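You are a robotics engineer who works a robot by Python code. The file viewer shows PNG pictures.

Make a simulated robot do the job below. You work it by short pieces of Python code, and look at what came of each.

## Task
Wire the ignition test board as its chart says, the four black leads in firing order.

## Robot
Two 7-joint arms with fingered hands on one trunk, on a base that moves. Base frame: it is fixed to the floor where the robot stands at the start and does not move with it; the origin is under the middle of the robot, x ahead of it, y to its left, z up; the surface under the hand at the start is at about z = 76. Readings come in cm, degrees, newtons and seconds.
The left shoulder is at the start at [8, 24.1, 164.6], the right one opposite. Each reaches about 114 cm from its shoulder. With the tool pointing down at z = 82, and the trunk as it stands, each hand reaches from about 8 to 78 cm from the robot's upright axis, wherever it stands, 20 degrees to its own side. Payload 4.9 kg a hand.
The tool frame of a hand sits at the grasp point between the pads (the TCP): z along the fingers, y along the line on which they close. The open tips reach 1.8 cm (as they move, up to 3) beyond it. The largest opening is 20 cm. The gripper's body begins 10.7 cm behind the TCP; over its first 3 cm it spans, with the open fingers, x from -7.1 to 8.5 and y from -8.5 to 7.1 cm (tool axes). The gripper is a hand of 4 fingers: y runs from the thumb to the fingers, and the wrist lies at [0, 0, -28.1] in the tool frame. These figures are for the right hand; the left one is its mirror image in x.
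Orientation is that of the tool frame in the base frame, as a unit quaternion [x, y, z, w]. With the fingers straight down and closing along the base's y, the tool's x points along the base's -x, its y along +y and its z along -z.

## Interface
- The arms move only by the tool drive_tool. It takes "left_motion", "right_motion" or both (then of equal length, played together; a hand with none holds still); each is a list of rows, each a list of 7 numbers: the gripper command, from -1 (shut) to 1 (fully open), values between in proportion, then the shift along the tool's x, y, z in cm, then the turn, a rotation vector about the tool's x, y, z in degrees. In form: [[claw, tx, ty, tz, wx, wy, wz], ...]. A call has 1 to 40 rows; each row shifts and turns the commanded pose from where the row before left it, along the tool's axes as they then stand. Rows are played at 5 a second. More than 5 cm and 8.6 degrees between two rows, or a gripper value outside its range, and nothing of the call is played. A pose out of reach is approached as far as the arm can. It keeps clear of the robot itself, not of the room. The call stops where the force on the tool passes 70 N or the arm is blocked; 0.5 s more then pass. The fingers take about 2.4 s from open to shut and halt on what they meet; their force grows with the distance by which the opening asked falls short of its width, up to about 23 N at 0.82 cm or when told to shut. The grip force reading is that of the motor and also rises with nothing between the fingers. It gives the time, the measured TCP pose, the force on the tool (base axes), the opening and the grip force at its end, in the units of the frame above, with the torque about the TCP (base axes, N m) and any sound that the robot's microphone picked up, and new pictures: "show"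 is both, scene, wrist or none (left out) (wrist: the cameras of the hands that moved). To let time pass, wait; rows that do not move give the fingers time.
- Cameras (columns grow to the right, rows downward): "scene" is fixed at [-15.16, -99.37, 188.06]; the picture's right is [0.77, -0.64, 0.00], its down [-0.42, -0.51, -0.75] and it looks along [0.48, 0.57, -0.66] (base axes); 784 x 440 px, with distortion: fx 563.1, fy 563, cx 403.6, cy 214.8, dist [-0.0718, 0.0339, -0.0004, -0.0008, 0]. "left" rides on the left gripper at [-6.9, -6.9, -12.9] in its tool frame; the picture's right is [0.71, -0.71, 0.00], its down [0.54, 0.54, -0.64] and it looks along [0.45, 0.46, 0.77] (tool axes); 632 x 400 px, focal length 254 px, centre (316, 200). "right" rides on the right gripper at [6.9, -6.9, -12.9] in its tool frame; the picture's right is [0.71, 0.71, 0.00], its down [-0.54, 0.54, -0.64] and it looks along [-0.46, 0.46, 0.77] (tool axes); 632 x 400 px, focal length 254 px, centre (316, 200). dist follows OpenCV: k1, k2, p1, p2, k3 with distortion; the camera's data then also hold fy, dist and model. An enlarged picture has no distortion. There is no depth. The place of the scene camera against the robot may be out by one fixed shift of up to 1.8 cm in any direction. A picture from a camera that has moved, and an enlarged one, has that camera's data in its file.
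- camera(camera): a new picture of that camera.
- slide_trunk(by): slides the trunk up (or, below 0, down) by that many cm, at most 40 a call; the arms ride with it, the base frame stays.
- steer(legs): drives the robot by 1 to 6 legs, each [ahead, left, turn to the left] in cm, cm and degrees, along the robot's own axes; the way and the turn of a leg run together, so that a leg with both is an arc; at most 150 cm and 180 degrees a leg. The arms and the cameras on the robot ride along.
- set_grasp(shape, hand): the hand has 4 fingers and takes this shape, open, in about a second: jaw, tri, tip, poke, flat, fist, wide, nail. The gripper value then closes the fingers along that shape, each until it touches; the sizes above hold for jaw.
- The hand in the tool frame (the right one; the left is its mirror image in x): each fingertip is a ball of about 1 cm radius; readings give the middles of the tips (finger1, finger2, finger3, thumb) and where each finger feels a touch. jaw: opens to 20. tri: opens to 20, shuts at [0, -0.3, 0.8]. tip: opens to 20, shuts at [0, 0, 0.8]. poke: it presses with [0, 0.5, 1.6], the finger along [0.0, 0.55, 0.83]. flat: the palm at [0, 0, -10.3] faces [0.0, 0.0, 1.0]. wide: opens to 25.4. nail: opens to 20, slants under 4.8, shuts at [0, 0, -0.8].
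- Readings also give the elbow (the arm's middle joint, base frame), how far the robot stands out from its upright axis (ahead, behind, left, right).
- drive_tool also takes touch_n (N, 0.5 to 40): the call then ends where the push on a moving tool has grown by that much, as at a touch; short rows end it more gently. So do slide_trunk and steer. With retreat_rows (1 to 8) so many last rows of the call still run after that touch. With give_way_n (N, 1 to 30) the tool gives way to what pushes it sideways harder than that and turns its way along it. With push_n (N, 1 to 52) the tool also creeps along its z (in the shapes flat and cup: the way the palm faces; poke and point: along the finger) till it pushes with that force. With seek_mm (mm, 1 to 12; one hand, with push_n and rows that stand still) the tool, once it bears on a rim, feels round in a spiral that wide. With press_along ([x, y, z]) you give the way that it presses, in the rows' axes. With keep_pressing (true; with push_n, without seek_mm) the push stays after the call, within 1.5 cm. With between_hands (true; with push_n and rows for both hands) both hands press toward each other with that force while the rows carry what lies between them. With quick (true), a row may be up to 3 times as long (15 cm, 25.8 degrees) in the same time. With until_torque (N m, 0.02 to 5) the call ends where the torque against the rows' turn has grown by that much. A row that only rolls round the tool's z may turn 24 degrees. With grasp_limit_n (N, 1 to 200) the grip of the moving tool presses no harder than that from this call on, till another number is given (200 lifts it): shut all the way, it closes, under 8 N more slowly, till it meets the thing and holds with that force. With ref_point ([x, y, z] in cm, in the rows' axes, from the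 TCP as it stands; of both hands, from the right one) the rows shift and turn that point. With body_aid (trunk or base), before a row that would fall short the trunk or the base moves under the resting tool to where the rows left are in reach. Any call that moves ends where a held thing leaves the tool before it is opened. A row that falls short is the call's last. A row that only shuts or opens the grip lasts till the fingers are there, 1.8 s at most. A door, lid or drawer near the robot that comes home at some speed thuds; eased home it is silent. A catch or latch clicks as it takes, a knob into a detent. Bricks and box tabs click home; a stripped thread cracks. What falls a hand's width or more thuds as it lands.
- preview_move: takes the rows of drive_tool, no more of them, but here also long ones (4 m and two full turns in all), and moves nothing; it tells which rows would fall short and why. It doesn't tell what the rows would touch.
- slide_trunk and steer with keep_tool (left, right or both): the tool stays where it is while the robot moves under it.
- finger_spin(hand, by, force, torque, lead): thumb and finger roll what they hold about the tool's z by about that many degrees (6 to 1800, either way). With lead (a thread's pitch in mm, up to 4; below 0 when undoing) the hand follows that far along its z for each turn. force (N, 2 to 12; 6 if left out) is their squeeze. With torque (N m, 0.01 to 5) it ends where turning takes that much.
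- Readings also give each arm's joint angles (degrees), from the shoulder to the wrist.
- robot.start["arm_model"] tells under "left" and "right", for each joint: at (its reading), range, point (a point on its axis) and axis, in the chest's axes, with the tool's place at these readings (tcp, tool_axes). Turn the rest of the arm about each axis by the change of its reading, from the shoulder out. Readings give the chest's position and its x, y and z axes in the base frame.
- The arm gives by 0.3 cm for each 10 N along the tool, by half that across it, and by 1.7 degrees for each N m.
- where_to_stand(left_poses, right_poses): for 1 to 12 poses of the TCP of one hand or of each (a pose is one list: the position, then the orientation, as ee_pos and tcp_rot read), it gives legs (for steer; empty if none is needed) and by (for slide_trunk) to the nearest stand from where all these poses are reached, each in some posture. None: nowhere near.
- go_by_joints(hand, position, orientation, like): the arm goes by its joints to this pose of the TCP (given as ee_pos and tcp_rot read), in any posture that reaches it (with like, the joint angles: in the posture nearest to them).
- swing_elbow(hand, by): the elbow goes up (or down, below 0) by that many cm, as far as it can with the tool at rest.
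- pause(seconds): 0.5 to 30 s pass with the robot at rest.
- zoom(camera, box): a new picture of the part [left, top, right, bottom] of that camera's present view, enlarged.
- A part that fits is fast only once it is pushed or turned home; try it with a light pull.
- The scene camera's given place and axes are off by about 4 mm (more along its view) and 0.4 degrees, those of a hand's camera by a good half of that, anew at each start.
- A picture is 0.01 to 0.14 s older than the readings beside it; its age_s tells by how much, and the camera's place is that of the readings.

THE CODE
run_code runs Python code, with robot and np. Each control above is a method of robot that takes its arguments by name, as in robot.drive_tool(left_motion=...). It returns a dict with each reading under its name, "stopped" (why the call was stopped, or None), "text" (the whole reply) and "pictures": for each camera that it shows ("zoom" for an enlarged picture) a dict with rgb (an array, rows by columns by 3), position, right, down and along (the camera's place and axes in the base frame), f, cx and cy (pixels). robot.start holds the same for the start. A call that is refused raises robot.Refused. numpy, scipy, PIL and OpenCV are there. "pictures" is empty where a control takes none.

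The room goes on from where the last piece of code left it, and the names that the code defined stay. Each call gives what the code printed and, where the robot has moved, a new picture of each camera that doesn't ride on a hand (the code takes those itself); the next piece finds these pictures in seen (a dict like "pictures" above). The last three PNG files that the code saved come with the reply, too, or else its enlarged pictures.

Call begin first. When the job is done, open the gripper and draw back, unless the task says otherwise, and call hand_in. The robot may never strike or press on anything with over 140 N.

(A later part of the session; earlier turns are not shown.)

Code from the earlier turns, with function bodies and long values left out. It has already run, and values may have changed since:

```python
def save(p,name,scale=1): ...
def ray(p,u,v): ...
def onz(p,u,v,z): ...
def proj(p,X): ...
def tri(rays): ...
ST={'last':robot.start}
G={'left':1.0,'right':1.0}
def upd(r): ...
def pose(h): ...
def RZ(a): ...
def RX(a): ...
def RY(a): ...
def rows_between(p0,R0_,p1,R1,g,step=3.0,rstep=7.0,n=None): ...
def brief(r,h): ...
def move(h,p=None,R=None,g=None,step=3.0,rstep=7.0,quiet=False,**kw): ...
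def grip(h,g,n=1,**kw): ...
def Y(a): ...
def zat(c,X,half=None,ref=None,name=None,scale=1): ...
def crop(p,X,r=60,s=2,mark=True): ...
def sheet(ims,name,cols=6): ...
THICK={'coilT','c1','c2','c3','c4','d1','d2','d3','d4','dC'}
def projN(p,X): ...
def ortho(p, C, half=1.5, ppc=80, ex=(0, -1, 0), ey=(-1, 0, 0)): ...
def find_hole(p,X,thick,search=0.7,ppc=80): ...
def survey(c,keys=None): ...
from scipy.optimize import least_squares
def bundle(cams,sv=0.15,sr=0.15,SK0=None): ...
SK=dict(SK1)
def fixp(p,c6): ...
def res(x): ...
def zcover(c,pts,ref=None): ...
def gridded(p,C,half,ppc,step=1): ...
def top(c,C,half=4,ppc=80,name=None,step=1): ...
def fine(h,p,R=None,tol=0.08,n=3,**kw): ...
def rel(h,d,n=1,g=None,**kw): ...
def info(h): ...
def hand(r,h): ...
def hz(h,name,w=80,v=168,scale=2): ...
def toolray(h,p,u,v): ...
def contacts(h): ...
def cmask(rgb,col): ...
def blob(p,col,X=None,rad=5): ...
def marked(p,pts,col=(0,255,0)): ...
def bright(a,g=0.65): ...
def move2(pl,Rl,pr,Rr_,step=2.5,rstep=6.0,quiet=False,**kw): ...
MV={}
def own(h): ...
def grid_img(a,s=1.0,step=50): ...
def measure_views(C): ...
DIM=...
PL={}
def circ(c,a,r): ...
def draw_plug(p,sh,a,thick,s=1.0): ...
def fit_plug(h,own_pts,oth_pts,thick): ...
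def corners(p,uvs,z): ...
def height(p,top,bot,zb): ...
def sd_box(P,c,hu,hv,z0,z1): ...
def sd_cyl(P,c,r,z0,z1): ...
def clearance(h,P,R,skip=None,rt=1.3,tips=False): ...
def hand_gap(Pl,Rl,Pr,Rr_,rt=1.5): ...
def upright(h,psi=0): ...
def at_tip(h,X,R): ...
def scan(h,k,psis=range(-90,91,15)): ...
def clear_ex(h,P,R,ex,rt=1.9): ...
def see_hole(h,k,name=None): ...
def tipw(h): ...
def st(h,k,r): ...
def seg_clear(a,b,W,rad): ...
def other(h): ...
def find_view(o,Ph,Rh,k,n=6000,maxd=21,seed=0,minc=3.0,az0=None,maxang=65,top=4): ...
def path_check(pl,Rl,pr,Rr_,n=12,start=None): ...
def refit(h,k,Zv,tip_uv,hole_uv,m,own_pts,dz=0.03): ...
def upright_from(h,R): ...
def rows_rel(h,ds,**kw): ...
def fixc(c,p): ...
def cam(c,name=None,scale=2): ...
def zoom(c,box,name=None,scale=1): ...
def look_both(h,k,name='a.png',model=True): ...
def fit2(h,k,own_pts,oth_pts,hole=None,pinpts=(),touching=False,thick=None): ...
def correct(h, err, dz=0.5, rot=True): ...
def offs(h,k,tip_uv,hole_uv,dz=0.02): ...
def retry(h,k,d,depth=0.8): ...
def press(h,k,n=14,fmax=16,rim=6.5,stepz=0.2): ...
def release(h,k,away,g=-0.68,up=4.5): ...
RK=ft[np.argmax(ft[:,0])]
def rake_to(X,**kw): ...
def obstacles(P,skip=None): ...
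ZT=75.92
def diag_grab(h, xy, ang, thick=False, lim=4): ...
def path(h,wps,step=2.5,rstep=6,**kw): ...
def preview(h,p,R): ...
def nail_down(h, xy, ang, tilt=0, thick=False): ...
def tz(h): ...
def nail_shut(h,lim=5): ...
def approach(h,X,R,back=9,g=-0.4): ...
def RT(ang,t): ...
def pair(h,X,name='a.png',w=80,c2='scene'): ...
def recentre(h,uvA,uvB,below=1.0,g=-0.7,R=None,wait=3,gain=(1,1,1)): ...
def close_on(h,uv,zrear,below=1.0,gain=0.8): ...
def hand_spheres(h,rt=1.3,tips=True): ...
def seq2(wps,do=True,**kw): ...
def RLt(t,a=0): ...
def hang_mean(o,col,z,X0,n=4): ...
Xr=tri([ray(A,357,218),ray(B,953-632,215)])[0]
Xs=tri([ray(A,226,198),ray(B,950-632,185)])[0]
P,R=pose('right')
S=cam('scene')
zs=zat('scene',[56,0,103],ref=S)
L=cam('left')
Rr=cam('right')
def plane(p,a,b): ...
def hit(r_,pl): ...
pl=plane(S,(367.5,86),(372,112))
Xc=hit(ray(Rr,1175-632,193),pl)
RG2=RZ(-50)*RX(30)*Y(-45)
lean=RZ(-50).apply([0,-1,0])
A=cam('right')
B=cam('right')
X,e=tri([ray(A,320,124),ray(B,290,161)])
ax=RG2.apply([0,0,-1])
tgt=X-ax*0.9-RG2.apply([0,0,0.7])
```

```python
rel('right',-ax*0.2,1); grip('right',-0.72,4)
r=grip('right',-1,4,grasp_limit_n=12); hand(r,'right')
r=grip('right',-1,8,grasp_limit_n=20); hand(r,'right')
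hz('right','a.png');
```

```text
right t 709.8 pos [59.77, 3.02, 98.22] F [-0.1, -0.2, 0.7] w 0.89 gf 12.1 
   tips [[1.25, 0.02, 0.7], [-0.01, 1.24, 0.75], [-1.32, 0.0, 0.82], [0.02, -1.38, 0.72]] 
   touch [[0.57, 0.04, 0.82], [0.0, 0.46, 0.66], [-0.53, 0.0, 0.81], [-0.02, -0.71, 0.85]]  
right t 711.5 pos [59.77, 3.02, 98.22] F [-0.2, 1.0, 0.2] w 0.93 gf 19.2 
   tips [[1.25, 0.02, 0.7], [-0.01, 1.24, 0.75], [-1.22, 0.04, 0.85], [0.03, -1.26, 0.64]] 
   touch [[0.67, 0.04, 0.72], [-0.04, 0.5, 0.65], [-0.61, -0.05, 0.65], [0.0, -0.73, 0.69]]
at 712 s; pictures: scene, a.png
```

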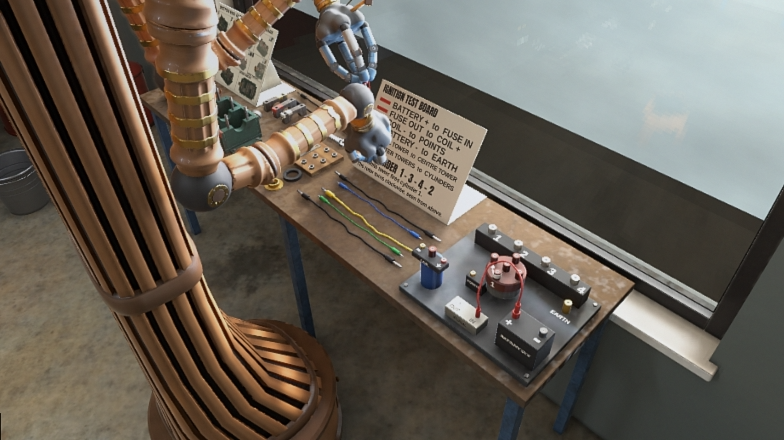

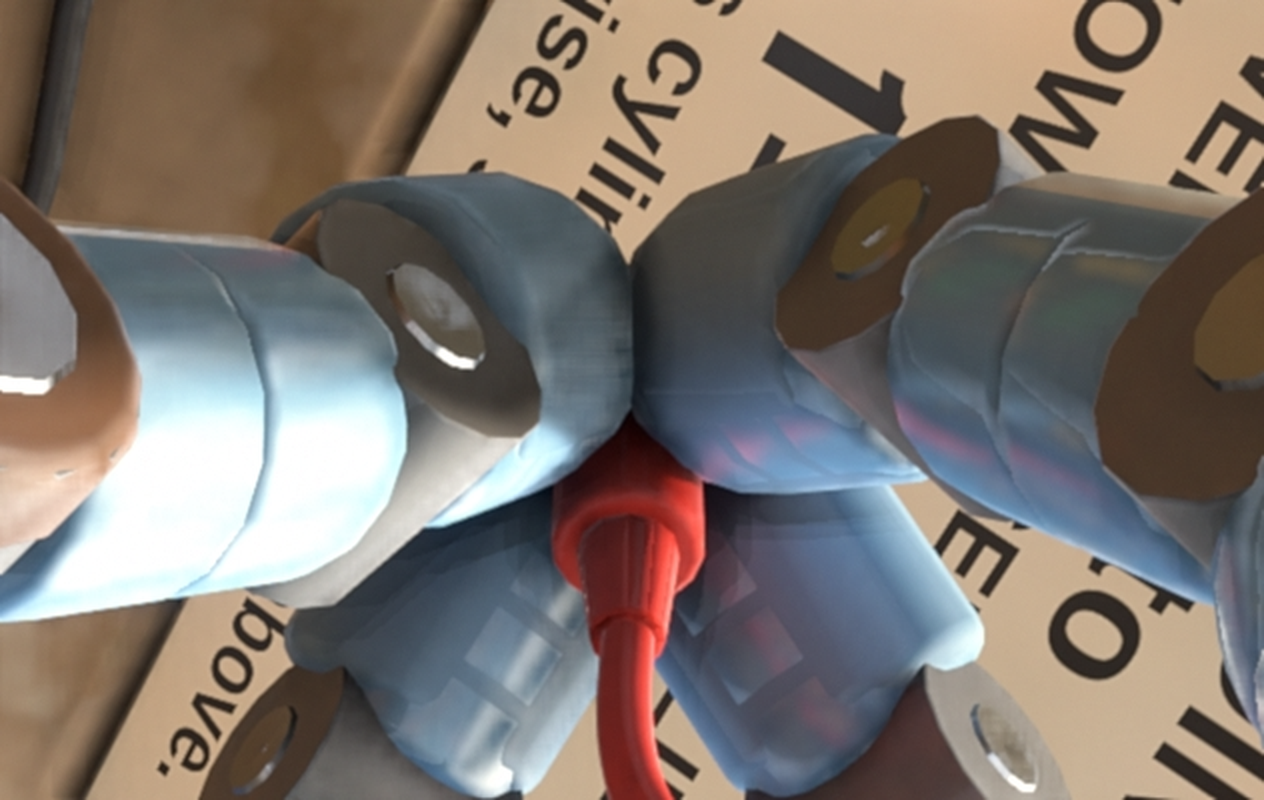

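```python
RL=RX(-30)*Y(-135); RR=RX(30)*Y(-45)
seq2([([57,10,116],RX(-40)*Y(-70),[57,-3,104],RZ(-25)*RR),([48,15,111],RL,[48,0,111],RR)])
r=upd(robot.steer(legs=[[-2,-44,0]])); print(r['robot x, y, heading'],r['stopped'])
measure_views([46,-36,110]); info('left');info('right')
```

```text
{'gap': 4.3, 'left': (26.1, 'chart'), 'right': (18.8, 'chart'), 'maxd': np.float64(23.3)}
{'gap': 8.0, 'left': (26.8, 'chart'), 'right': (22.9, 'coil-'), 'maxd': np.float64(16.9)}
[4.9, -35.6, -0.0] None
left [46.23, -30.77, 108.68] [21.6, -16.3, -11.4, 112.7, 52.5, -102.5, -46.0] elbow [5.17, -15.61, 124.23]
right [49.28, -41.53, 112.77] [14.6, -11.1, -6.0, 114.3, 55.7, -104.7, -39.2] elbow [8.45, -58.21, 123.56]
at 724 s; pictures: scene, a.png
```

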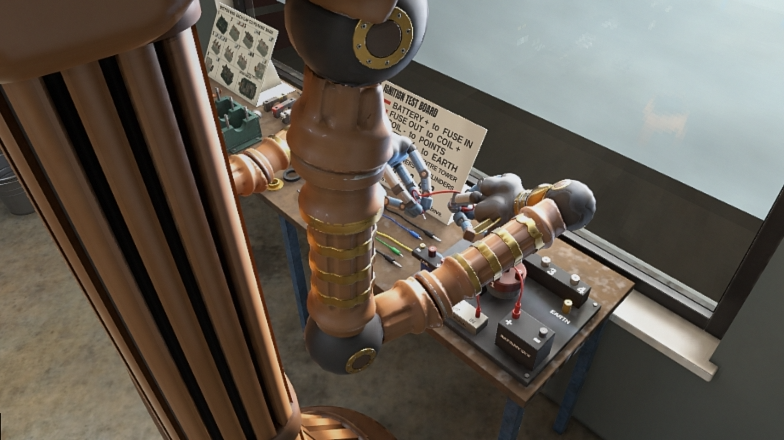

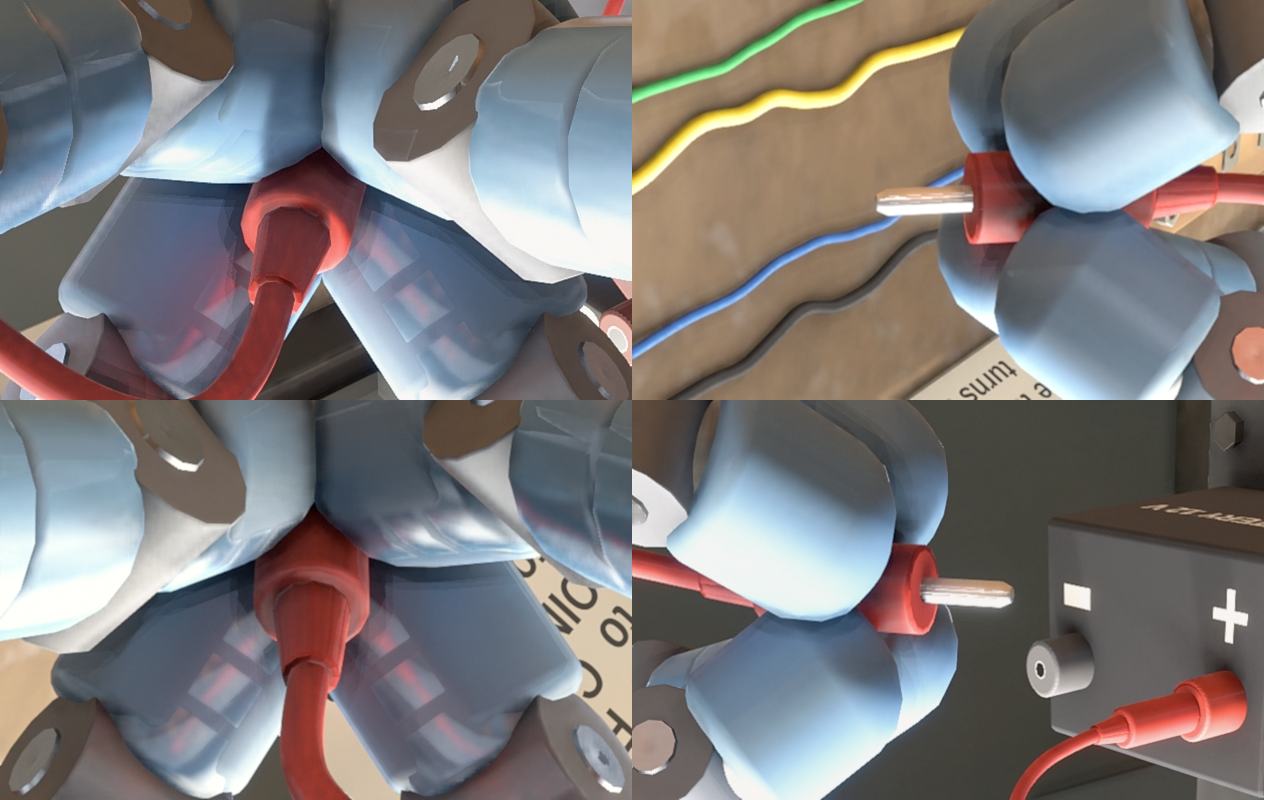

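```python
def fitV(h,k,rear,rel_,oth):
    dy=400 if h=='right' else 0
    return fit2(h,k,dict(rear=(rear[0],rear[1]-dy),rel=(rel_[0],rel_[1]-dy)),{kk:(u-632,v-dy) for kk,(u,v) in oth.items()})
fitV('left','coil+',(297,232),(276,292),dict(tip=(876,202),sh=(972,198),rel=(1216,185)))
fitV('right','fout',(311,603),(309,673),dict(tip=(1015,596),sh=(922,590)))
def scan(h,k,ex=(),psis=range(-90,91,15)):
    for psi in psis:
        R=upright(h,psi); P=SK[k]-R.apply(PL[h]['sh']); print(psi,clear_ex(h,P,R,[k]+list(ex),2.0),end=' | ')
    print()
scan('right','fout',['fuse']); scan('left','coil+')
```

```text
left sh [ 0.24 -0.08  2.03] tilt in hand 11.8 world axis [-0.01  0.68  0.73] tip-hole [-7.23 -0.6  17.86] dq [-0.05 -0.12 -0.01] dh [-0.02 -0.05 -0.01] maxres 0.8 finger clr [ 0.3   0.4  -0.06 -0.1 ]
right sh [ 0.03 -0.1   2.24] tilt in hand 3.1 world axis [ 0.04 -0.84  0.55] tip-hole [-6.04  2.52 25.67] dq [-0.02  0.08  0.04] dh [-0.01  0.03  0.02] maxres 1.5 finger clr [0.33 0.36 0.31 0.44]
-90 coilp 1.9 dist 1.9 | -75 coilp 0.2 d1 0.8 | -60 coilp -0.7 coil+ -0.1 | -45 coilp -1.0 plug_fin -0.4 | -30 coilp -0.2 plug_fin -0.1 | -15 plug_fin 0.9 coilp 1.5 | 0 coilp 1.6 plug_fin 2.0 | 15 coilp 0.2 coil+ 0.9 | 30 coilp -0.4 coil+ 0.1 | 45 coilp -0.6 plug_fin -0.5 | 60 plug_fin -0.5 coilp 0.3 | 75 plug_fin 0.6 coilp 1.9 | 90 plug_fin 1.7 coilp 2.0 | 
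-90 coilT 0.4 coilp 1.9 | -75 coilT 0.2 coilp 1.7 | -60 coilT -0.5 coilp 1.6 | -45 coilT -0.8 coilp 1.6 | -30 coilT -0.8 coilp 1.6 | -15 coilT -0.5 coilp 1.6 | 0 coilT 0.1 coilp 1.6 | 15 coilT -0.0 coilp 1.6 | 30 coilT -0.6 coilp 1.6 | 45 coilT -0.8 coilp 1.6 | 60 coilT -0.7 coilp 1.6 | 75 coilT -0.3 coilp 1.6 | 90 coilT 0.4 coilp 1.6 |
at 724 s; pictures: none, as the robot has not moved
```

```python
scan('right','fout',['fuse'],range(-12,9,4)); scan('left','coil+',[],range(0,17,4))
Ri=upright('right',-5); Pi=at_tip('right',SK['fout'],Ri)
vs=find_view('left',Pi,Ri,'fout',25000,maxd=20,minc=2.5)
```

```text
-12 plug_fin 1.1 coilp 1.9 | -8 plug_fin 1.4 coilp 2.3 | -4 plug_fin 1.7 coilp 2.0 | 0 coilp 1.6 plug_fin 2.0 | 4 coilp 1.2 coil+ 1.9 | 8 coilp 0.8 coil+ 1.5 | 
0 coilT 0.1 coilp 1.6 | 4 coilT 0.3 coilp 1.6 | 8 coilT 0.3 coilp 1.6 | 12 coilT 0.1 coilp 1.6 | 16 coilT -0.1 coilp 1.6 | 
15 [ 38.72 -40.65  84.56] [ 0.07 -0.74 -0.67] {'az': 160, 'el': 27, 'dist': 28, 'ang': 15, 'gap': 2.5, 'clr': 5.0, 'uv': (325, 263), 'd': np.float64(13.0)}
45 [ 38.24 -55.22  85.36] [ 0.01 -0.09 -1.  ] {'az': 200, 'el': 36, 'dist': 28, 'ang': 44, 'gap': 5.7, 'clr': 5.2, 'uv': (561, 194), 'd': np.float64(19.8)}
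70 [ 43.18 -55.7   88.06] [ 0.32  0.07 -0.94] {'az': 205, 'el': 39, 'dist': 28, 'ang': 64, 'gap': 5.4, 'clr': 4.2, 'uv': (492, 53), 'd': np.float64(17.5)}
71 [ 45.08 -59.46  83.16] [ 0.56  0.17 -0.81] {'az': 220, 'el': 15, 'dist': 30, 'ang': 60, 'gap': 10.2, 'clr': 2.5, 'uv': (519, 122), 'd': np.float64(19.9)}
at 724 s; pictures: none, as the robot has not moved
```

```python
def hover(h,k,Ri,Pw,Rw,hz_=3.2,high=10,do=True):
    Pi=at_tip(h,SK[k]+[0,0,hz_],Ri); Pw=np.array(Pw,float)
    W=[(Pi+[0,0,high],Ri,Pw+[0,0,high*0.6],Rw),(Pi,Ri,Pw,Rw)]
    if h=='right': W=[(c,d,a,b) for a,b,c,d in W]
    seq2(W,do,step=1.8)
def aim(h,k):
    grip(h,-1,2); X,s,a=see_hole(h,k); m=own(h)
    b=draw_plug(m['p'],m['P']+m['R'].apply(PL[h]['sh']),m['R'].apply(PL[h]['a']),k in THICK); sheet([a,b],'a.png',2)
    return X,s
def peck(h,k,X,offsets=None,fr=4.0):
    d=X-tipw(h); rel(h,[d[0],d[1],d[2]+0.5],4); grip(h,-1,1)
    offsets=offsets or [(0,0)]
    cur=np.zeros(2)
    for o in offsets:
        o=np.array(o,float)
        if np.any(o-cur): rows_rel(h,[np.r_[(o-cur),0],[0,0,0]]); cur=o
        z0=tipw(h)[2]-SK[k][2]
        r=rel(h,[0,0,-(z0+0.7)],int((z0+0.7)/0.1)+1,touch_n=fr)
        dz=tipw(h)[2]-SK[k][2]
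        if dz>-0.45:
            for i in range(3):
                r=rows_rel(h,[[0,0,-0.09]]*2+[[0,0,0]]*3); dz=tipw(h)[2]-SK[k][2]
                if r[h+'_wrist_force'][2]>fr or dz<-0.5: break
        print('try',o,'tip-socket',tipw(h)-SK[k],'F',r[h+'_wrist_force'])
        if dz<-0.45: return True
        rows_rel(h,[[0,0,0.3]]*2+[[0,0,0]])
    return False
hover('right','fout',upright('right',-3),[45,-27,95],RLt(42))
X,s=aim('right','fout')
```

```text
{'gap': 5.7, 'left': (10.8, 'coilT'), 'right': (9.7, 'coil+'), 'maxd': np.float64(15.7)}
{'gap': 5.6, 'left': (6.6, 'coilT'), 'right': (3.3, 'plug_fin'), 'maxd': np.float64(17.0)}
hole fout [ 51.66 -40.97  80.92] off [-0.08 -0.04  0.  ] score 59 tip [ 51.66 -41.14  84.03]
at 729 s; pictures: scene, a.png
```

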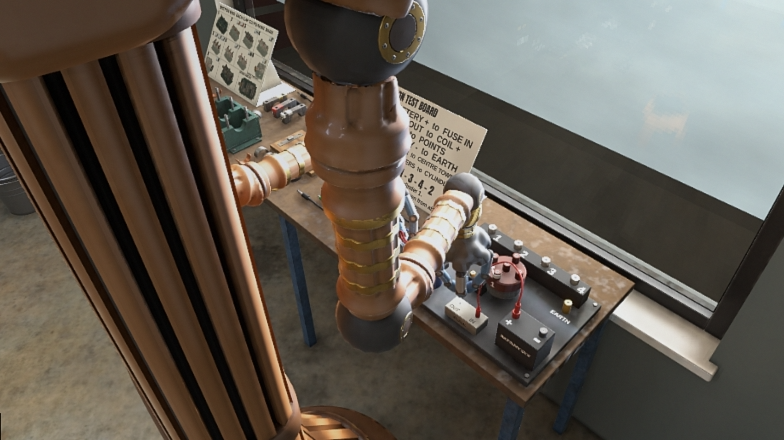

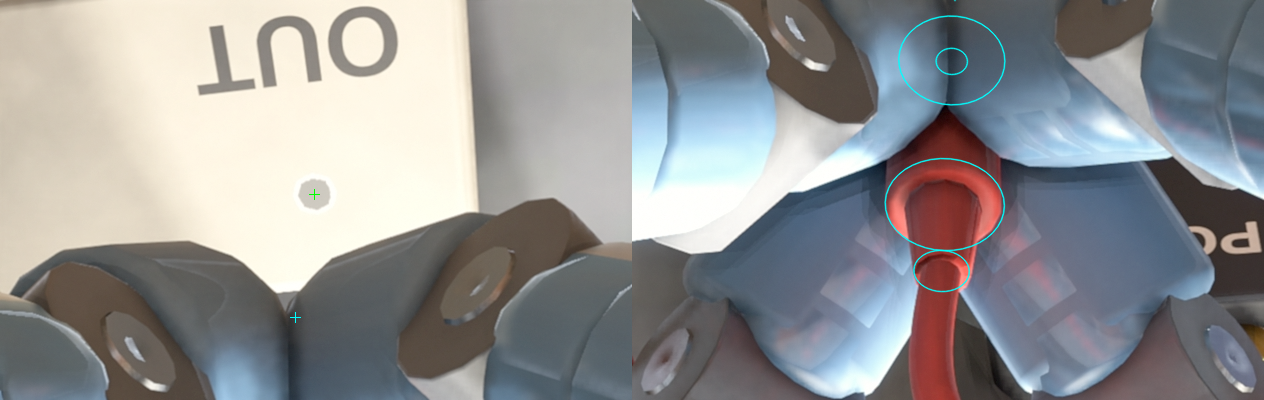

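```python
HEX=[(0,0)]+[(0.2*np.cos(a),0.2*np.sin(a)) for a in np.radians([0,180,60,240,120,300])]
def press(h,k,n=20,fmax=14,rim=6.5,stepz=0.25):
    snap=False; L_=-DIM[k in THICK]['tip']; log=[]
    for i in range(n):
        r=rows_rel(h,[[0,0,-stepz/2]]*2+[[0,0,0]]*3,touch_n=20); 
        dz=(tipw(h)-SK[k])[2]; F=r[h+'_wrist_force']; hd=[l for l in r['text'].split('\n') if l.startswith('heard')]
        log.append('%.2f:%.0f%s'%(dz,F[2],' '+hd[0] if hd else ''))
        if any('snap' in l for l in hd): snap=True
        if r['stopped'] or F[2]>(fmax if snap else fmax+10): break
        if dz>-0.45 and F[2]>rim: print('  on the rim'); break
    print(' | '.join(log),'F',F,r['stopped'] or ''); return snap
if peck('right','fout',X,HEX): print('snap',press('right','fout'))
hand(ST['last'],'right')
```

```text
try [0. 0.] tip-socket [-0.11  0.01 -0.61] F [2.2, 1.0, 3.0]
-0.87:2 | -0.90:4 | -1.22:7 | -1.33:10 | -1.49:8 heard: snap | -1.60:12 | -1.64:18 F [-0.1, -1.2, 17.7] 
snap True
right t 741.8 pos [51.75, -40.62, 82.87] F [-0.1, -1.2, 17.7] w 0.92 gf 19.9 
   tips [[1.11, -0.08, 0.7], [-0.01, 1.24, 0.75], [-1.28, -0.01, 0.85], [0.03, -1.26, 0.64]] 
   touch [[0.61, -0.01, 0.69], [-0.1, 0.51, 0.67], [-0.57, -0.02, 0.7], [0.03, -0.65, 0.69]]
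at 742 s; pictures: scene
```

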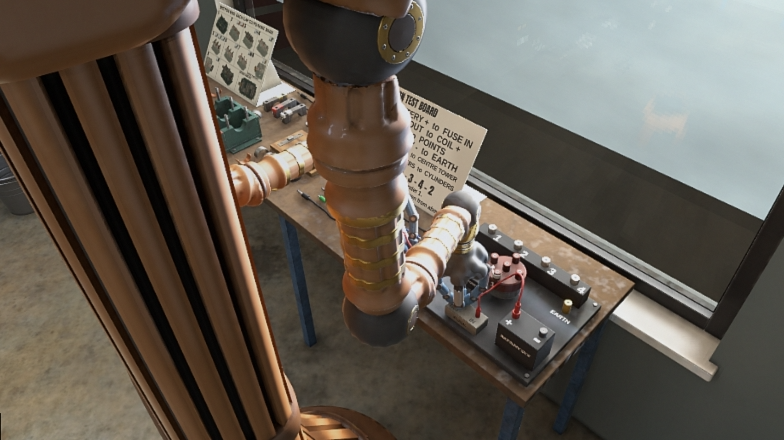

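```python
release('right','fout',[-2,-2,15],g=-0.72)
move('right',[44,-54,104],RR,quiet=True)
cam('right','b.png',1.3)
```

```text
right t 747.0 pos [51.72, -40.66, 82.94] F [-1.1, 1.2, -0.3] w 2.7 gf 0.0 
   tips [[2.39, 0.0, 0.82], [0.0, 2.37, 0.82], [-2.42, 0.01, 0.81], [0.05, -2.36, 0.91]] 
   touch None  
right t=754.4 pos [49.67, -42.67, 97.94] F [-0.8, 0.6, -0.5] w 2.7 gf 0.1 stop: None
   err [-0.05 -0.01  0.  ] 0.0 deg
at 756 s; pictures: scene, b.png
```

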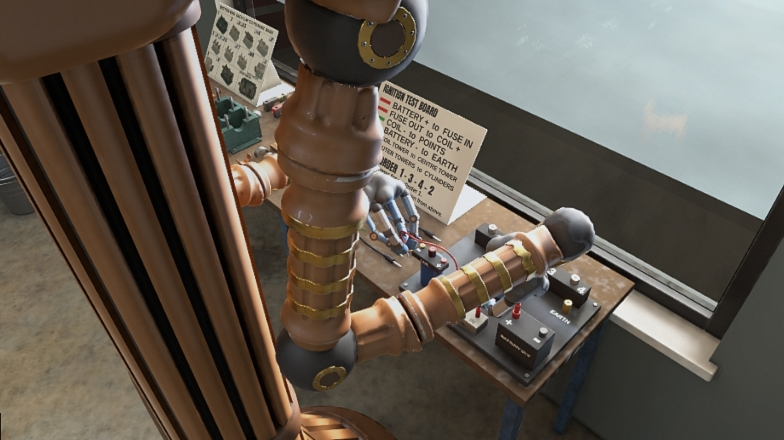

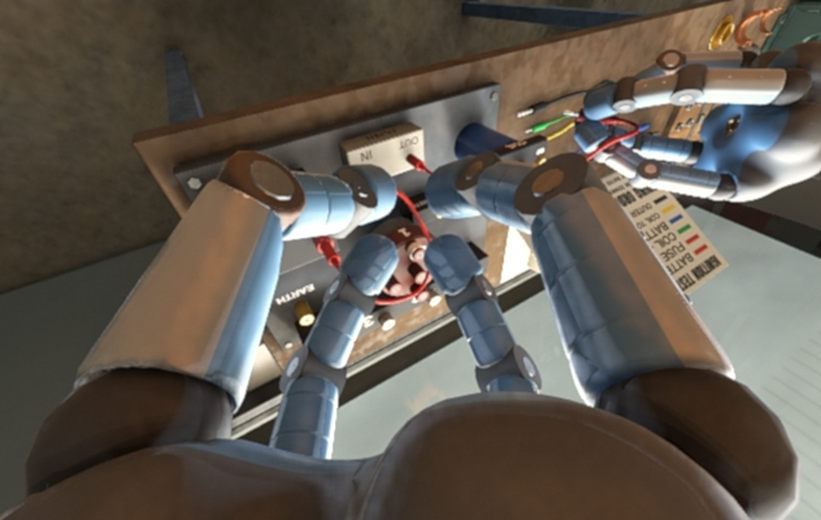

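```python
def hover1(h,k,Ri,hz_=3.2,high=3,off=(0,0)):
    Pi=at_tip(h,SK[k]+[0,0,hz_],Ri); a=Pi+[off[0],off[1],high]
    print(path_check(*((a,Ri,None,None) if h=='left' else (None,None,a,Ri))))
    path(h,[(a,Ri),(Pi,Ri)],step=1.5)
hover1('left','coil+',upright('left',6),off=(-2,0))
X,s=aim('left','coil+')
```

```text
{'gap': 14.4, 'left': (5.2, 'coilT'), 'right': (12.9, 'plug_bat+'), 'maxd': np.float64(27.8)}
hole coil+ [ 53.43 -32.5   88.48] off [-0.14  0.17  0.  ] score 62 tip [ 53.39 -32.6   91.63]
at 759 s; pictures: scene, a.png
```

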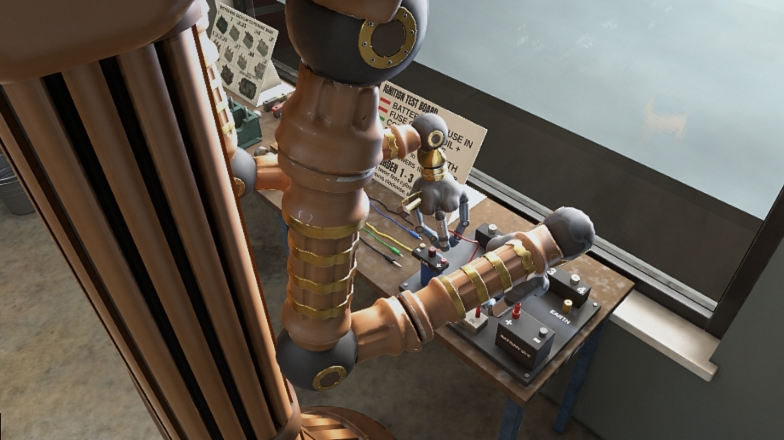

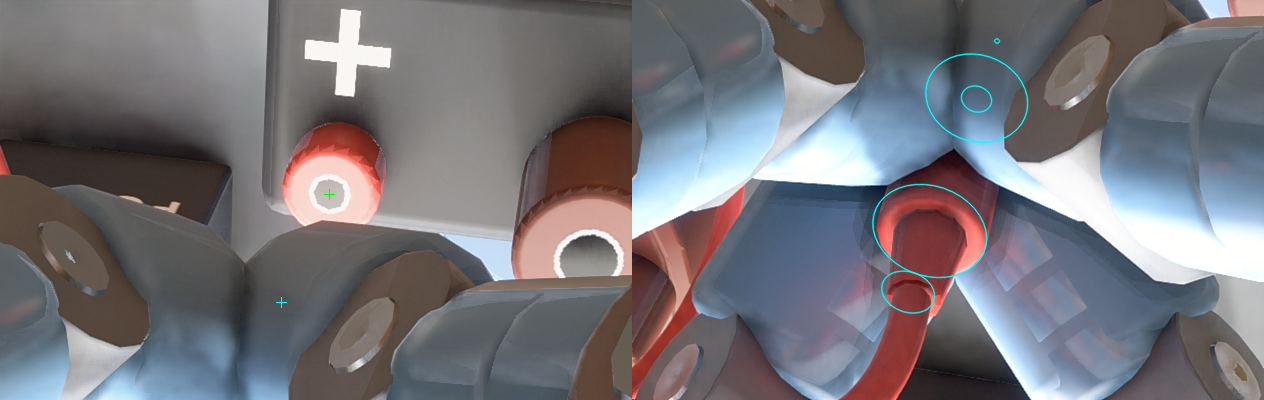

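```python
def reown(h,rear,rel_):
    m=own(h); P,R=m['P'],m['R']; D=DIM[PL[h]['thick']]; sh0,a0=PL[h]['sh'],PL[h]['a']; s0=(m['tips'].mean(0)-sh0)@a0; c0=sh0+a0*s0
    def un(x): a=a0+[x[3],x[4],0]; a/=np.linalg.norm(a); return c0+x[:3]-a*s0,a
    def res(x):
        sh,a=un(x)
        return np.r_[(proj(m['p'],P+R.apply(sh+a*D['rear']))-[rear[0]-632,rear[1]])/2,(proj(m['p'],P+R.apply(sh+a*D['rel']))-[rel_[0]-632,rel_[1]])/2,x[:3]/[0.04,0.04,0.06]]
    sh,a=un(least_squares(res,np.zeros(5)).x); t0=PL[h]['tip']
    PL[h].update(sh=sh,a=a,tip=sh+a*D['tip']); print('tip change',PL[h]['tip']-t0,'world axis',R.apply(a))
reown('left',(931,233),(911,300))
if peck('left','coil+',X,HEX): print('snap',press('left','coil+'))
hand(ST['last'],'left')
```

```text
tip change [-0.15 -0.1   0.03] world axis [0.06 0.03 1.  ]
try [0. 0.] tip-socket [ 0.2   0.26 -0.04] F [-0.7, 0.2, 9.3]
try [0.2 0. ] tip-socket [ 0.42  0.2  -0.12] F [-0.1, -1.0, 6.1]
try [-0.2  0. ] tip-socket [-0.17  0.29 -0.65] F [-2.4, 3.9, 2.6]
-0.68:6 | -0.85:10 | -1.03:14 | -1.23:17 | -1.53:16 heard: snap F [-5.0, 1.1, 16.1] 
snap True
left t 785.0 pos [53.48, -32.33, 90.35] F [-5.0, 1.1, 16.1] w 0.63 gf 20.3 
   tips [[-1.29, -0.02, 0.73], [0.0, 1.41, 0.76], [1.29, -0.05, 0.71], [-0.04, -1.09, 0.77]] 
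   touch [[-0.57, 0.13, 0.76], [0.01, 0.8, 0.66], [0.55, 0.03, 0.71], [-0.04, -0.36, 0.8]]  ['heard: snap']
at 785 s; pictures: scene, 877_zoom.png
```

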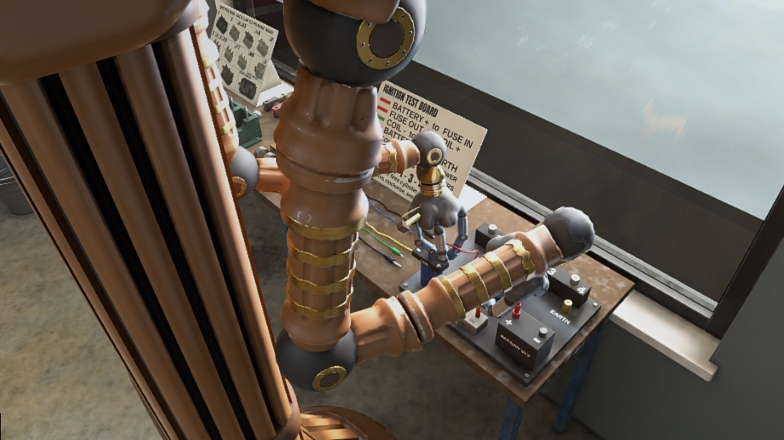

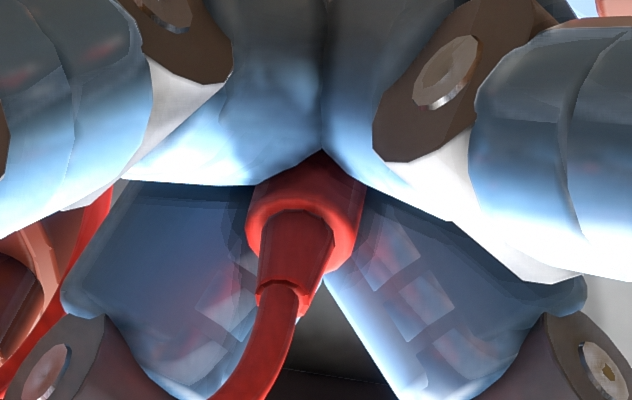

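```python
r=rows_rel('left',[[0,0,-0.08]]*2+[[0,0,0]]*3); st('left','coil+',r)
release('left','coil+',[-2,5,14],g=-0.74)
move('left',[44,-24,106],RL,quiet=True)
G['right']=0.6; move('right',[46,-46,104],Y(-45),quiet=True); grip('right',0.6,2)
zoom('right',[160,30,470,226],'a.png',1.6);
```

```text
left t 786.1 tip-socket [-0.15  0.07 -1.54] F [-3.8, 1.9, 18.6] M [0.07, 0.01, -0.02] gf 19.6 |  
left t 789.9 pos [53.35, -32.24, 90.45] F [0.0, -0.1, -0.3] w 2.57 gf 0.1 
   tips [[-2.3, -0.02, 0.78], [0.03, 2.32, 0.84], [2.25, 0.01, 0.8], [-0.01, -2.33, 0.81]] 
   touch None  
left t=797.0 pos [51.29, -27.58, 104.22] F [0.1, -0.2, -0.8] w 2.57 gf 0.1 stop: None
   err [-0.06 -0.34 -0.23] 0.2 deg
at 800 s; pictures: scene, a.png
```

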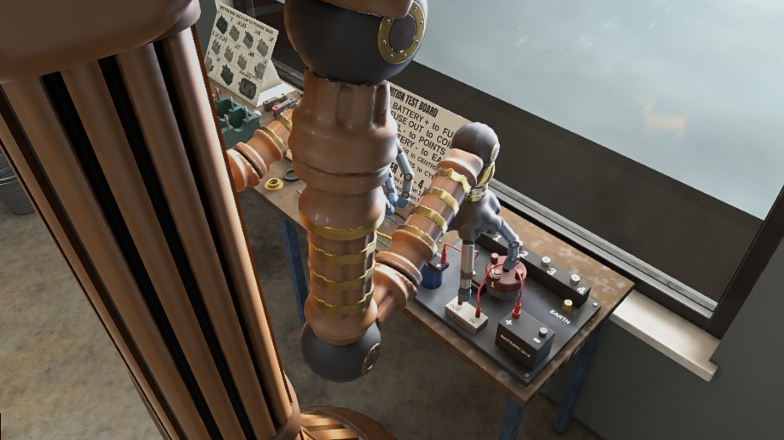

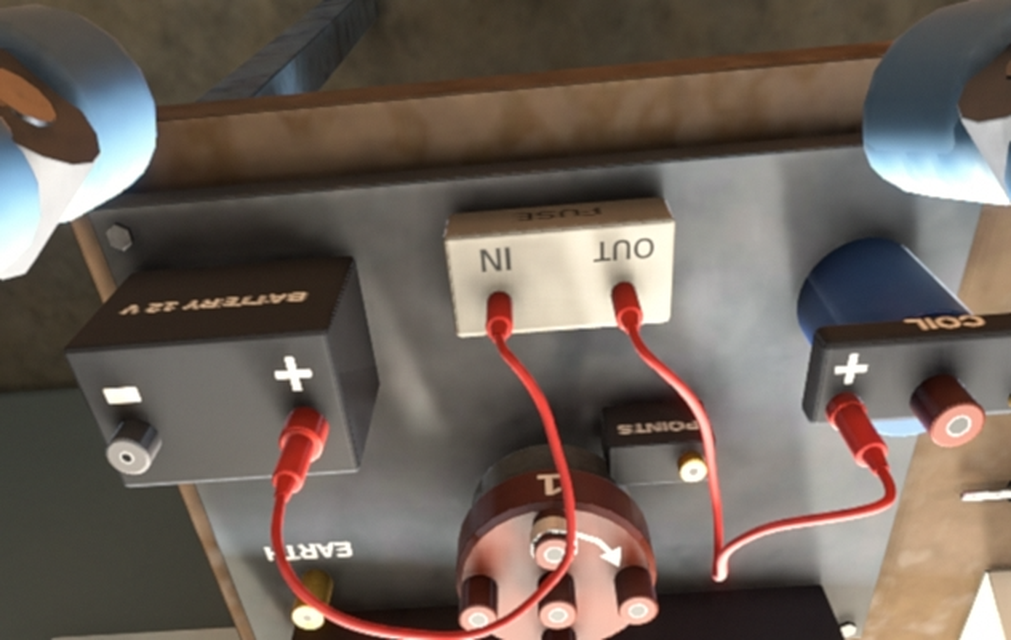

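```python
def to_leads(y=7.5):
    b=ST['last']['robot x, y, heading']
    G['left']=G['right']=-0.5
    move2([42,b[1]+22,108],RLt(20),[42,b[1]-22,108],RX(20)*Y(-45),quiet=True)
    r=upd(robot.steer(legs=[[6.5-b[0],y-b[1],-b[2]]])); print(r['robot x, y, heading'],r['stopped'])
    dz=168-ST['last']['chest position'][2]
    if abs(dz)>1.5: upd(robot.slide_trunk(by=dz))
to_leads()
G['left']=0.6; move('left',[47,13,96],Y(-135),quiet=True); grip('left',0.6,2)
top('left',[54,15,76.55],(14,12),36,'a.png',2);
```

```text
[6.19, 7.89, 0.1] None
at 807 s; pictures: scene, a.png
```

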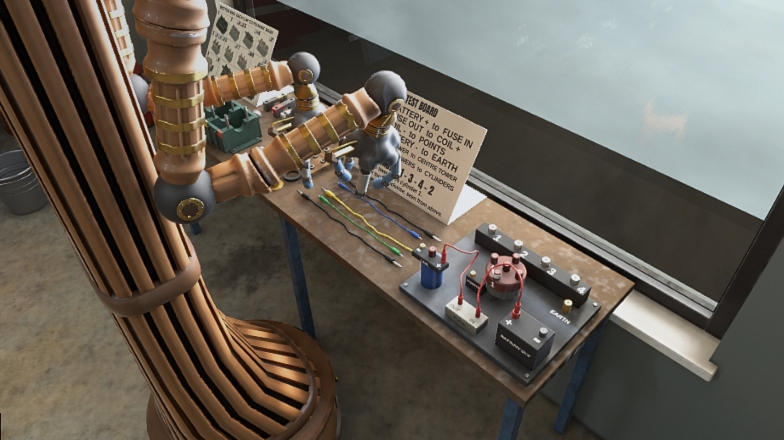

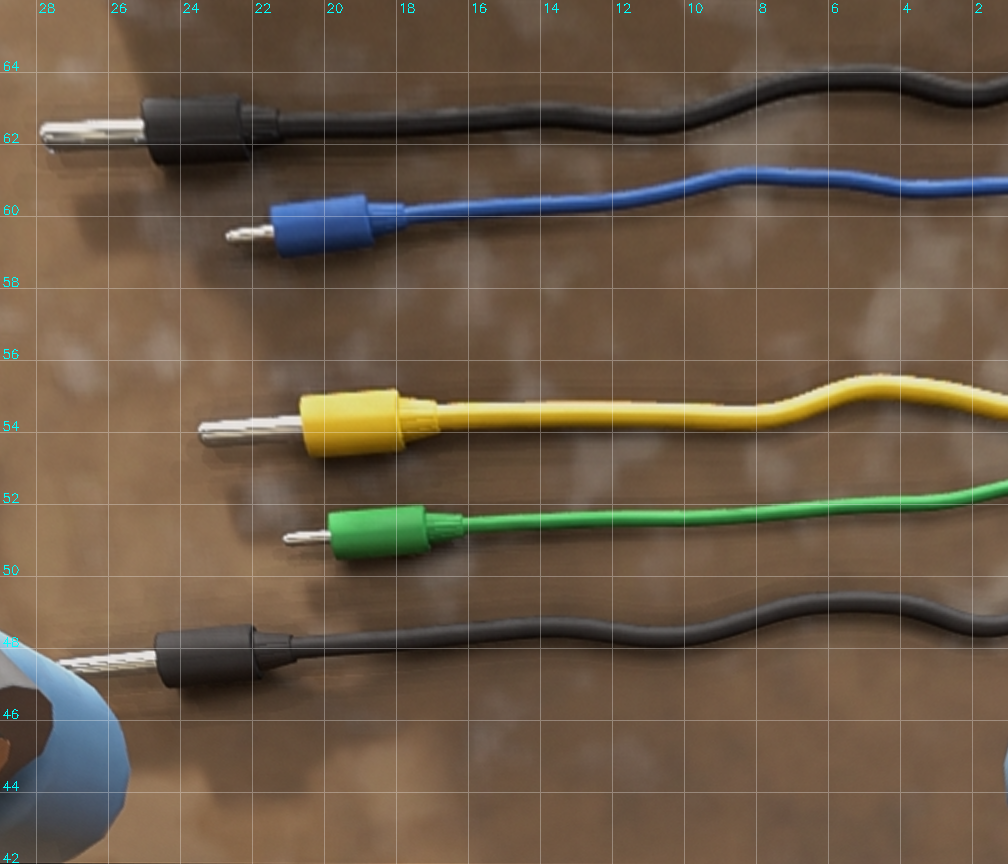

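```python
import inspect
p=cam('scene','a.png')
p=cam('left','b.png')
```

```text
at 807 s; pictures: a.png, b.png
```

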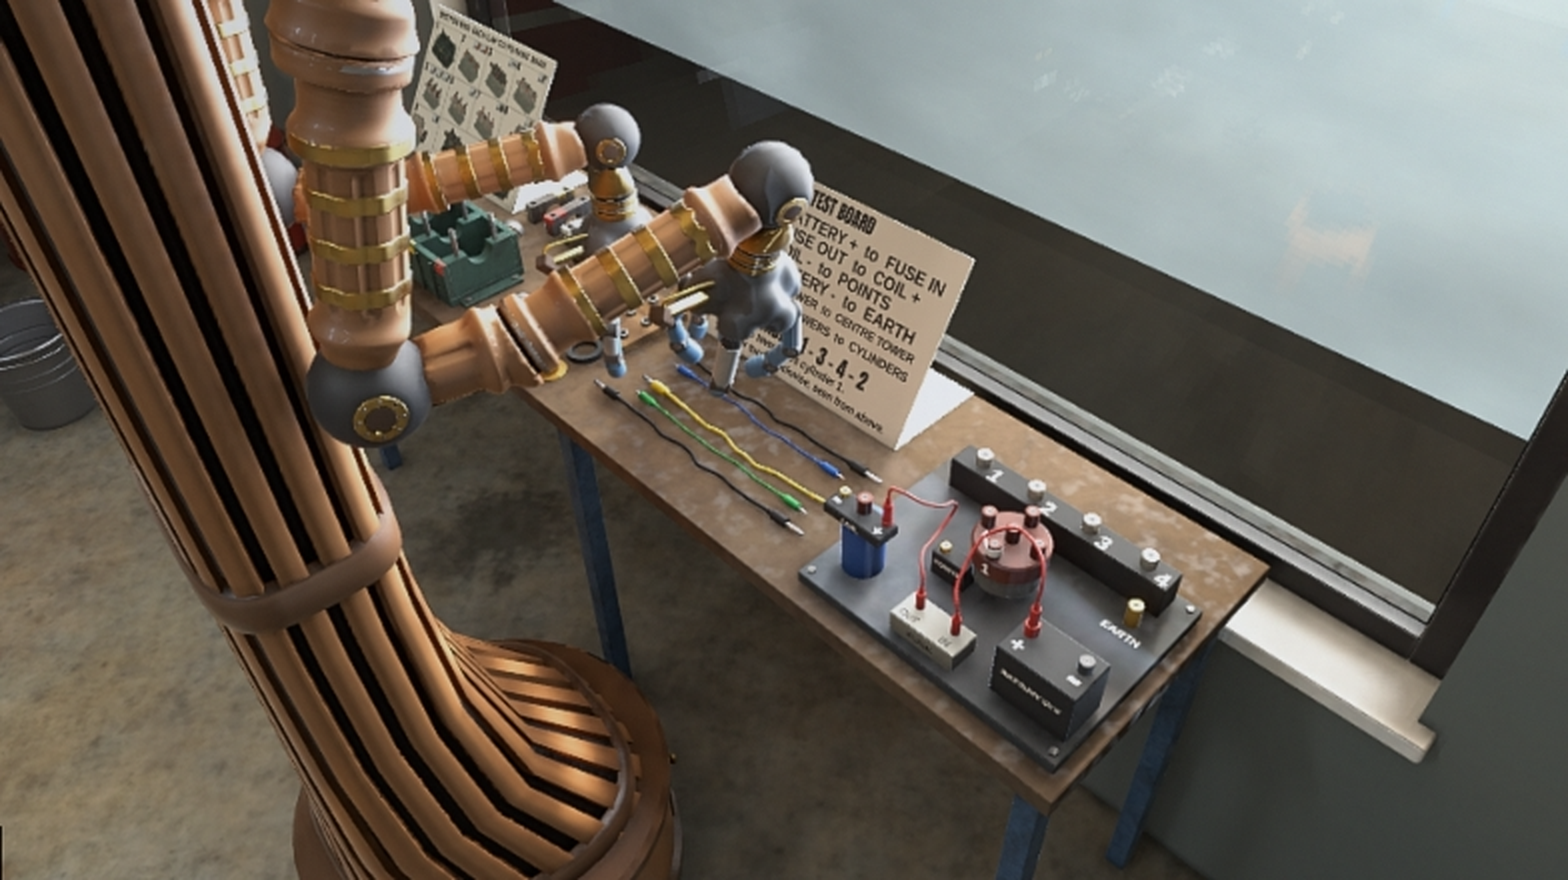

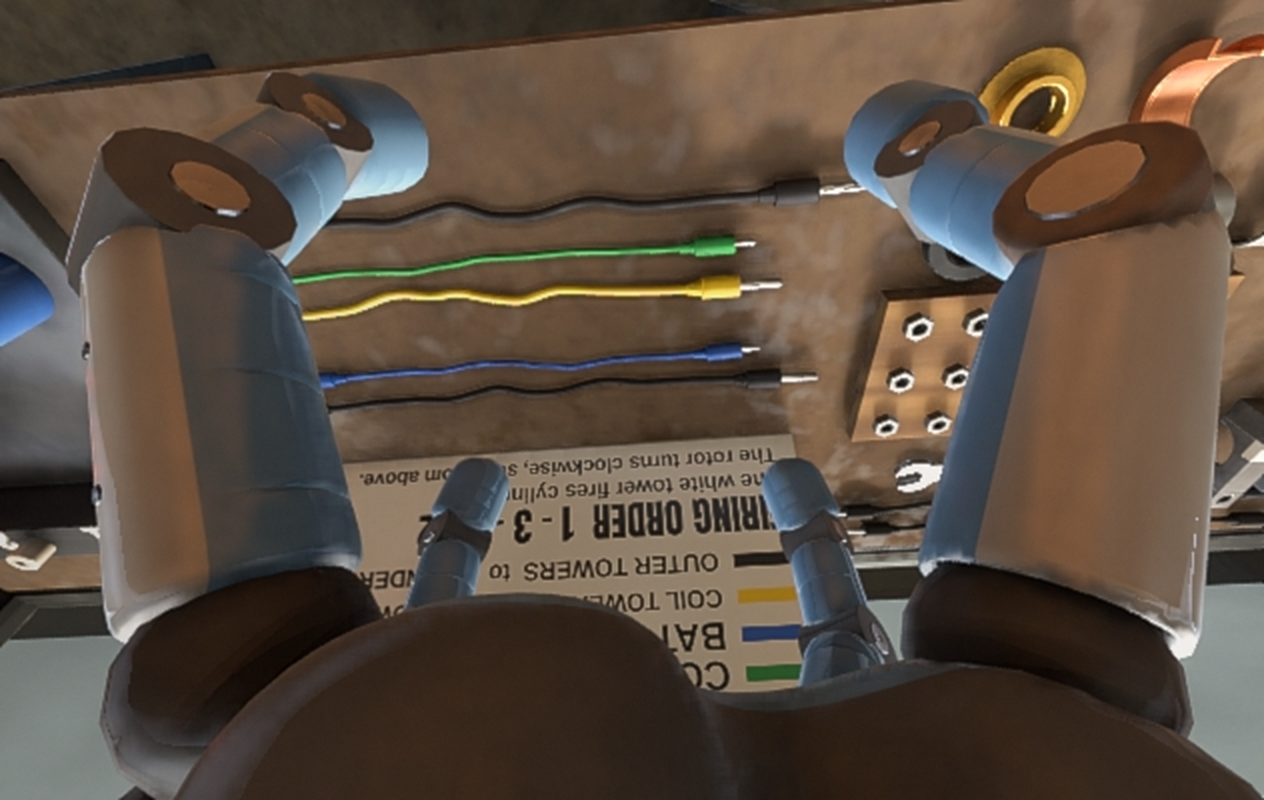

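```python
print(RK, pose('left')[0], pose('right')[0])
im,z=top('left',[53,15,ZT+0.6],half=(12,12),ppc=40,name='a.png',step=2)
```

```text
[14.4  -0.05 -1.1 ] [46.98 13.04 95.97] [ 43.84 -14.41 107.83]
at 807 s; pictures: a.png
```

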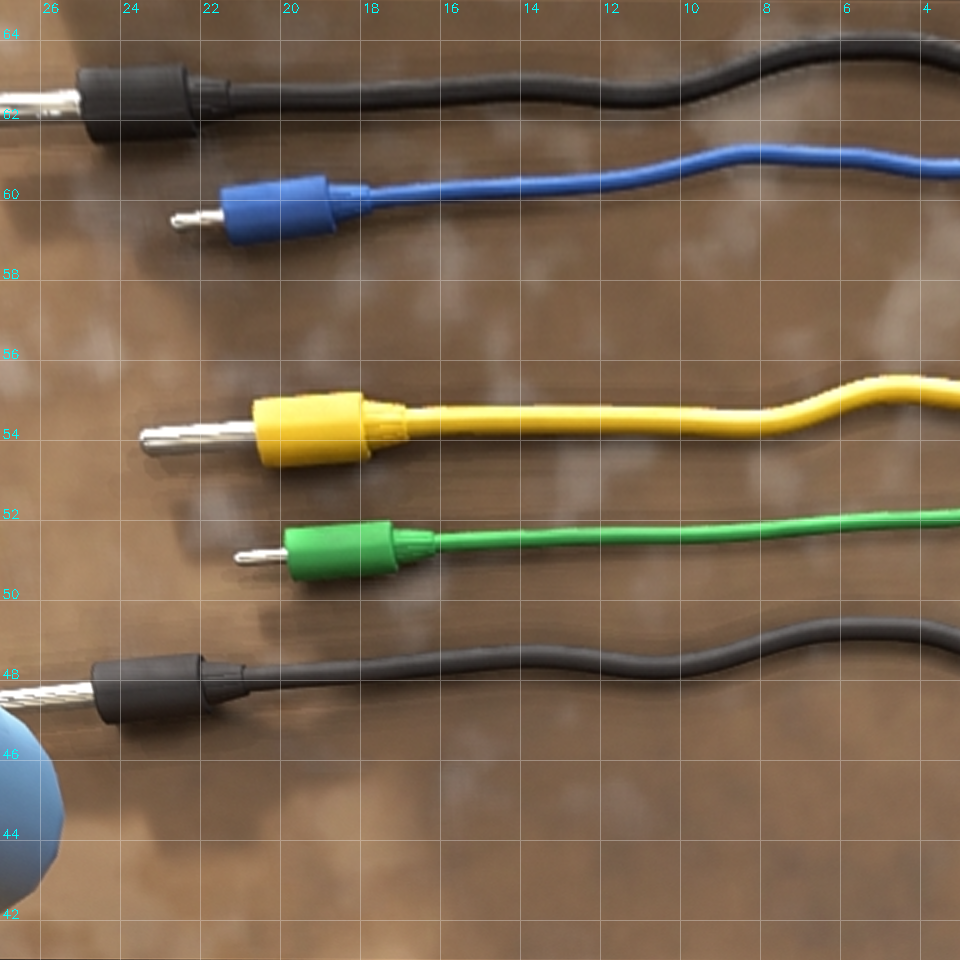

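```python
G['left']=-0.76
move('left',[51.1,18.5,ZT+9],Y(-135+4.5),quiet=True)
r=diag_grab('left',(51.12,18.45),4.5)
t=r.get('left_touch'); print(t)
if t is not None and sum(x is not None for x in t)>=3:
    P,R=pose('left')
    R2=Y(-135+12)
    path('left',[(P+[0,-0.3,1.6],R),([47,15.3,P[2]+1.6],Y(-135+9)),([44.7,14,P[2]+1.0],R2),([44.7,14,P[2]+0.25],R2)],step=1.6)
    hand(ST['last'],'left')
    grip('left',-0.7,3)
    rel('left',[0,0,8],4)
grip('left',0.4,1); move('left',[46,13,96],Y(-135),quiet=True)
im,z=top('left',[50,12,ZT+0.6],half=(12,14),ppc=35,name='a.png',step=2)
```

```text
left t=811.6 pos [51.11, 18.41, 78.61] F [0.6, 0.2, -0.7] w 2.29 gf 0.1 stop: None
left t 814.7 pos [51.1, 18.2, 77.94] F [0.7, -1.0, 1.0] w 1.68 gf 4.1 
   tips [[-1.57, -0.05, 0.81], [-0.04, 1.7, 0.82], [1.79, 0.14, 0.7], [0.08, -1.64, 0.71]] 
   touch [[-1.03, 0.21, 1.07], [-0.31, 0.99, 1.11], [1.36, -0.48, 1.11], [0.44, -1.14, 1.04]]  
[[-1.03, 0.21, 1.07], [-0.31, 0.99, 1.11], [1.36, -0.48, 1.11], [0.44, -1.14, 1.04]]
left t 817.0 pos [44.73, 14.09, 78.44] F [0.0, 0.4, 3.1] w 1.72 gf 3.0 
   tips [[-1.31, -0.06, 0.62], [0.0, 1.27, 0.54], [1.53, 0.06, 0.57], [0.01, -1.41, 0.62]] 
   touch [None, [-0.63, 0.92, 1.51], [1.24, -0.35, 1.56], [0.55, -1.21, 1.18]]
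at 822 s; pictures: scene, a.png
```

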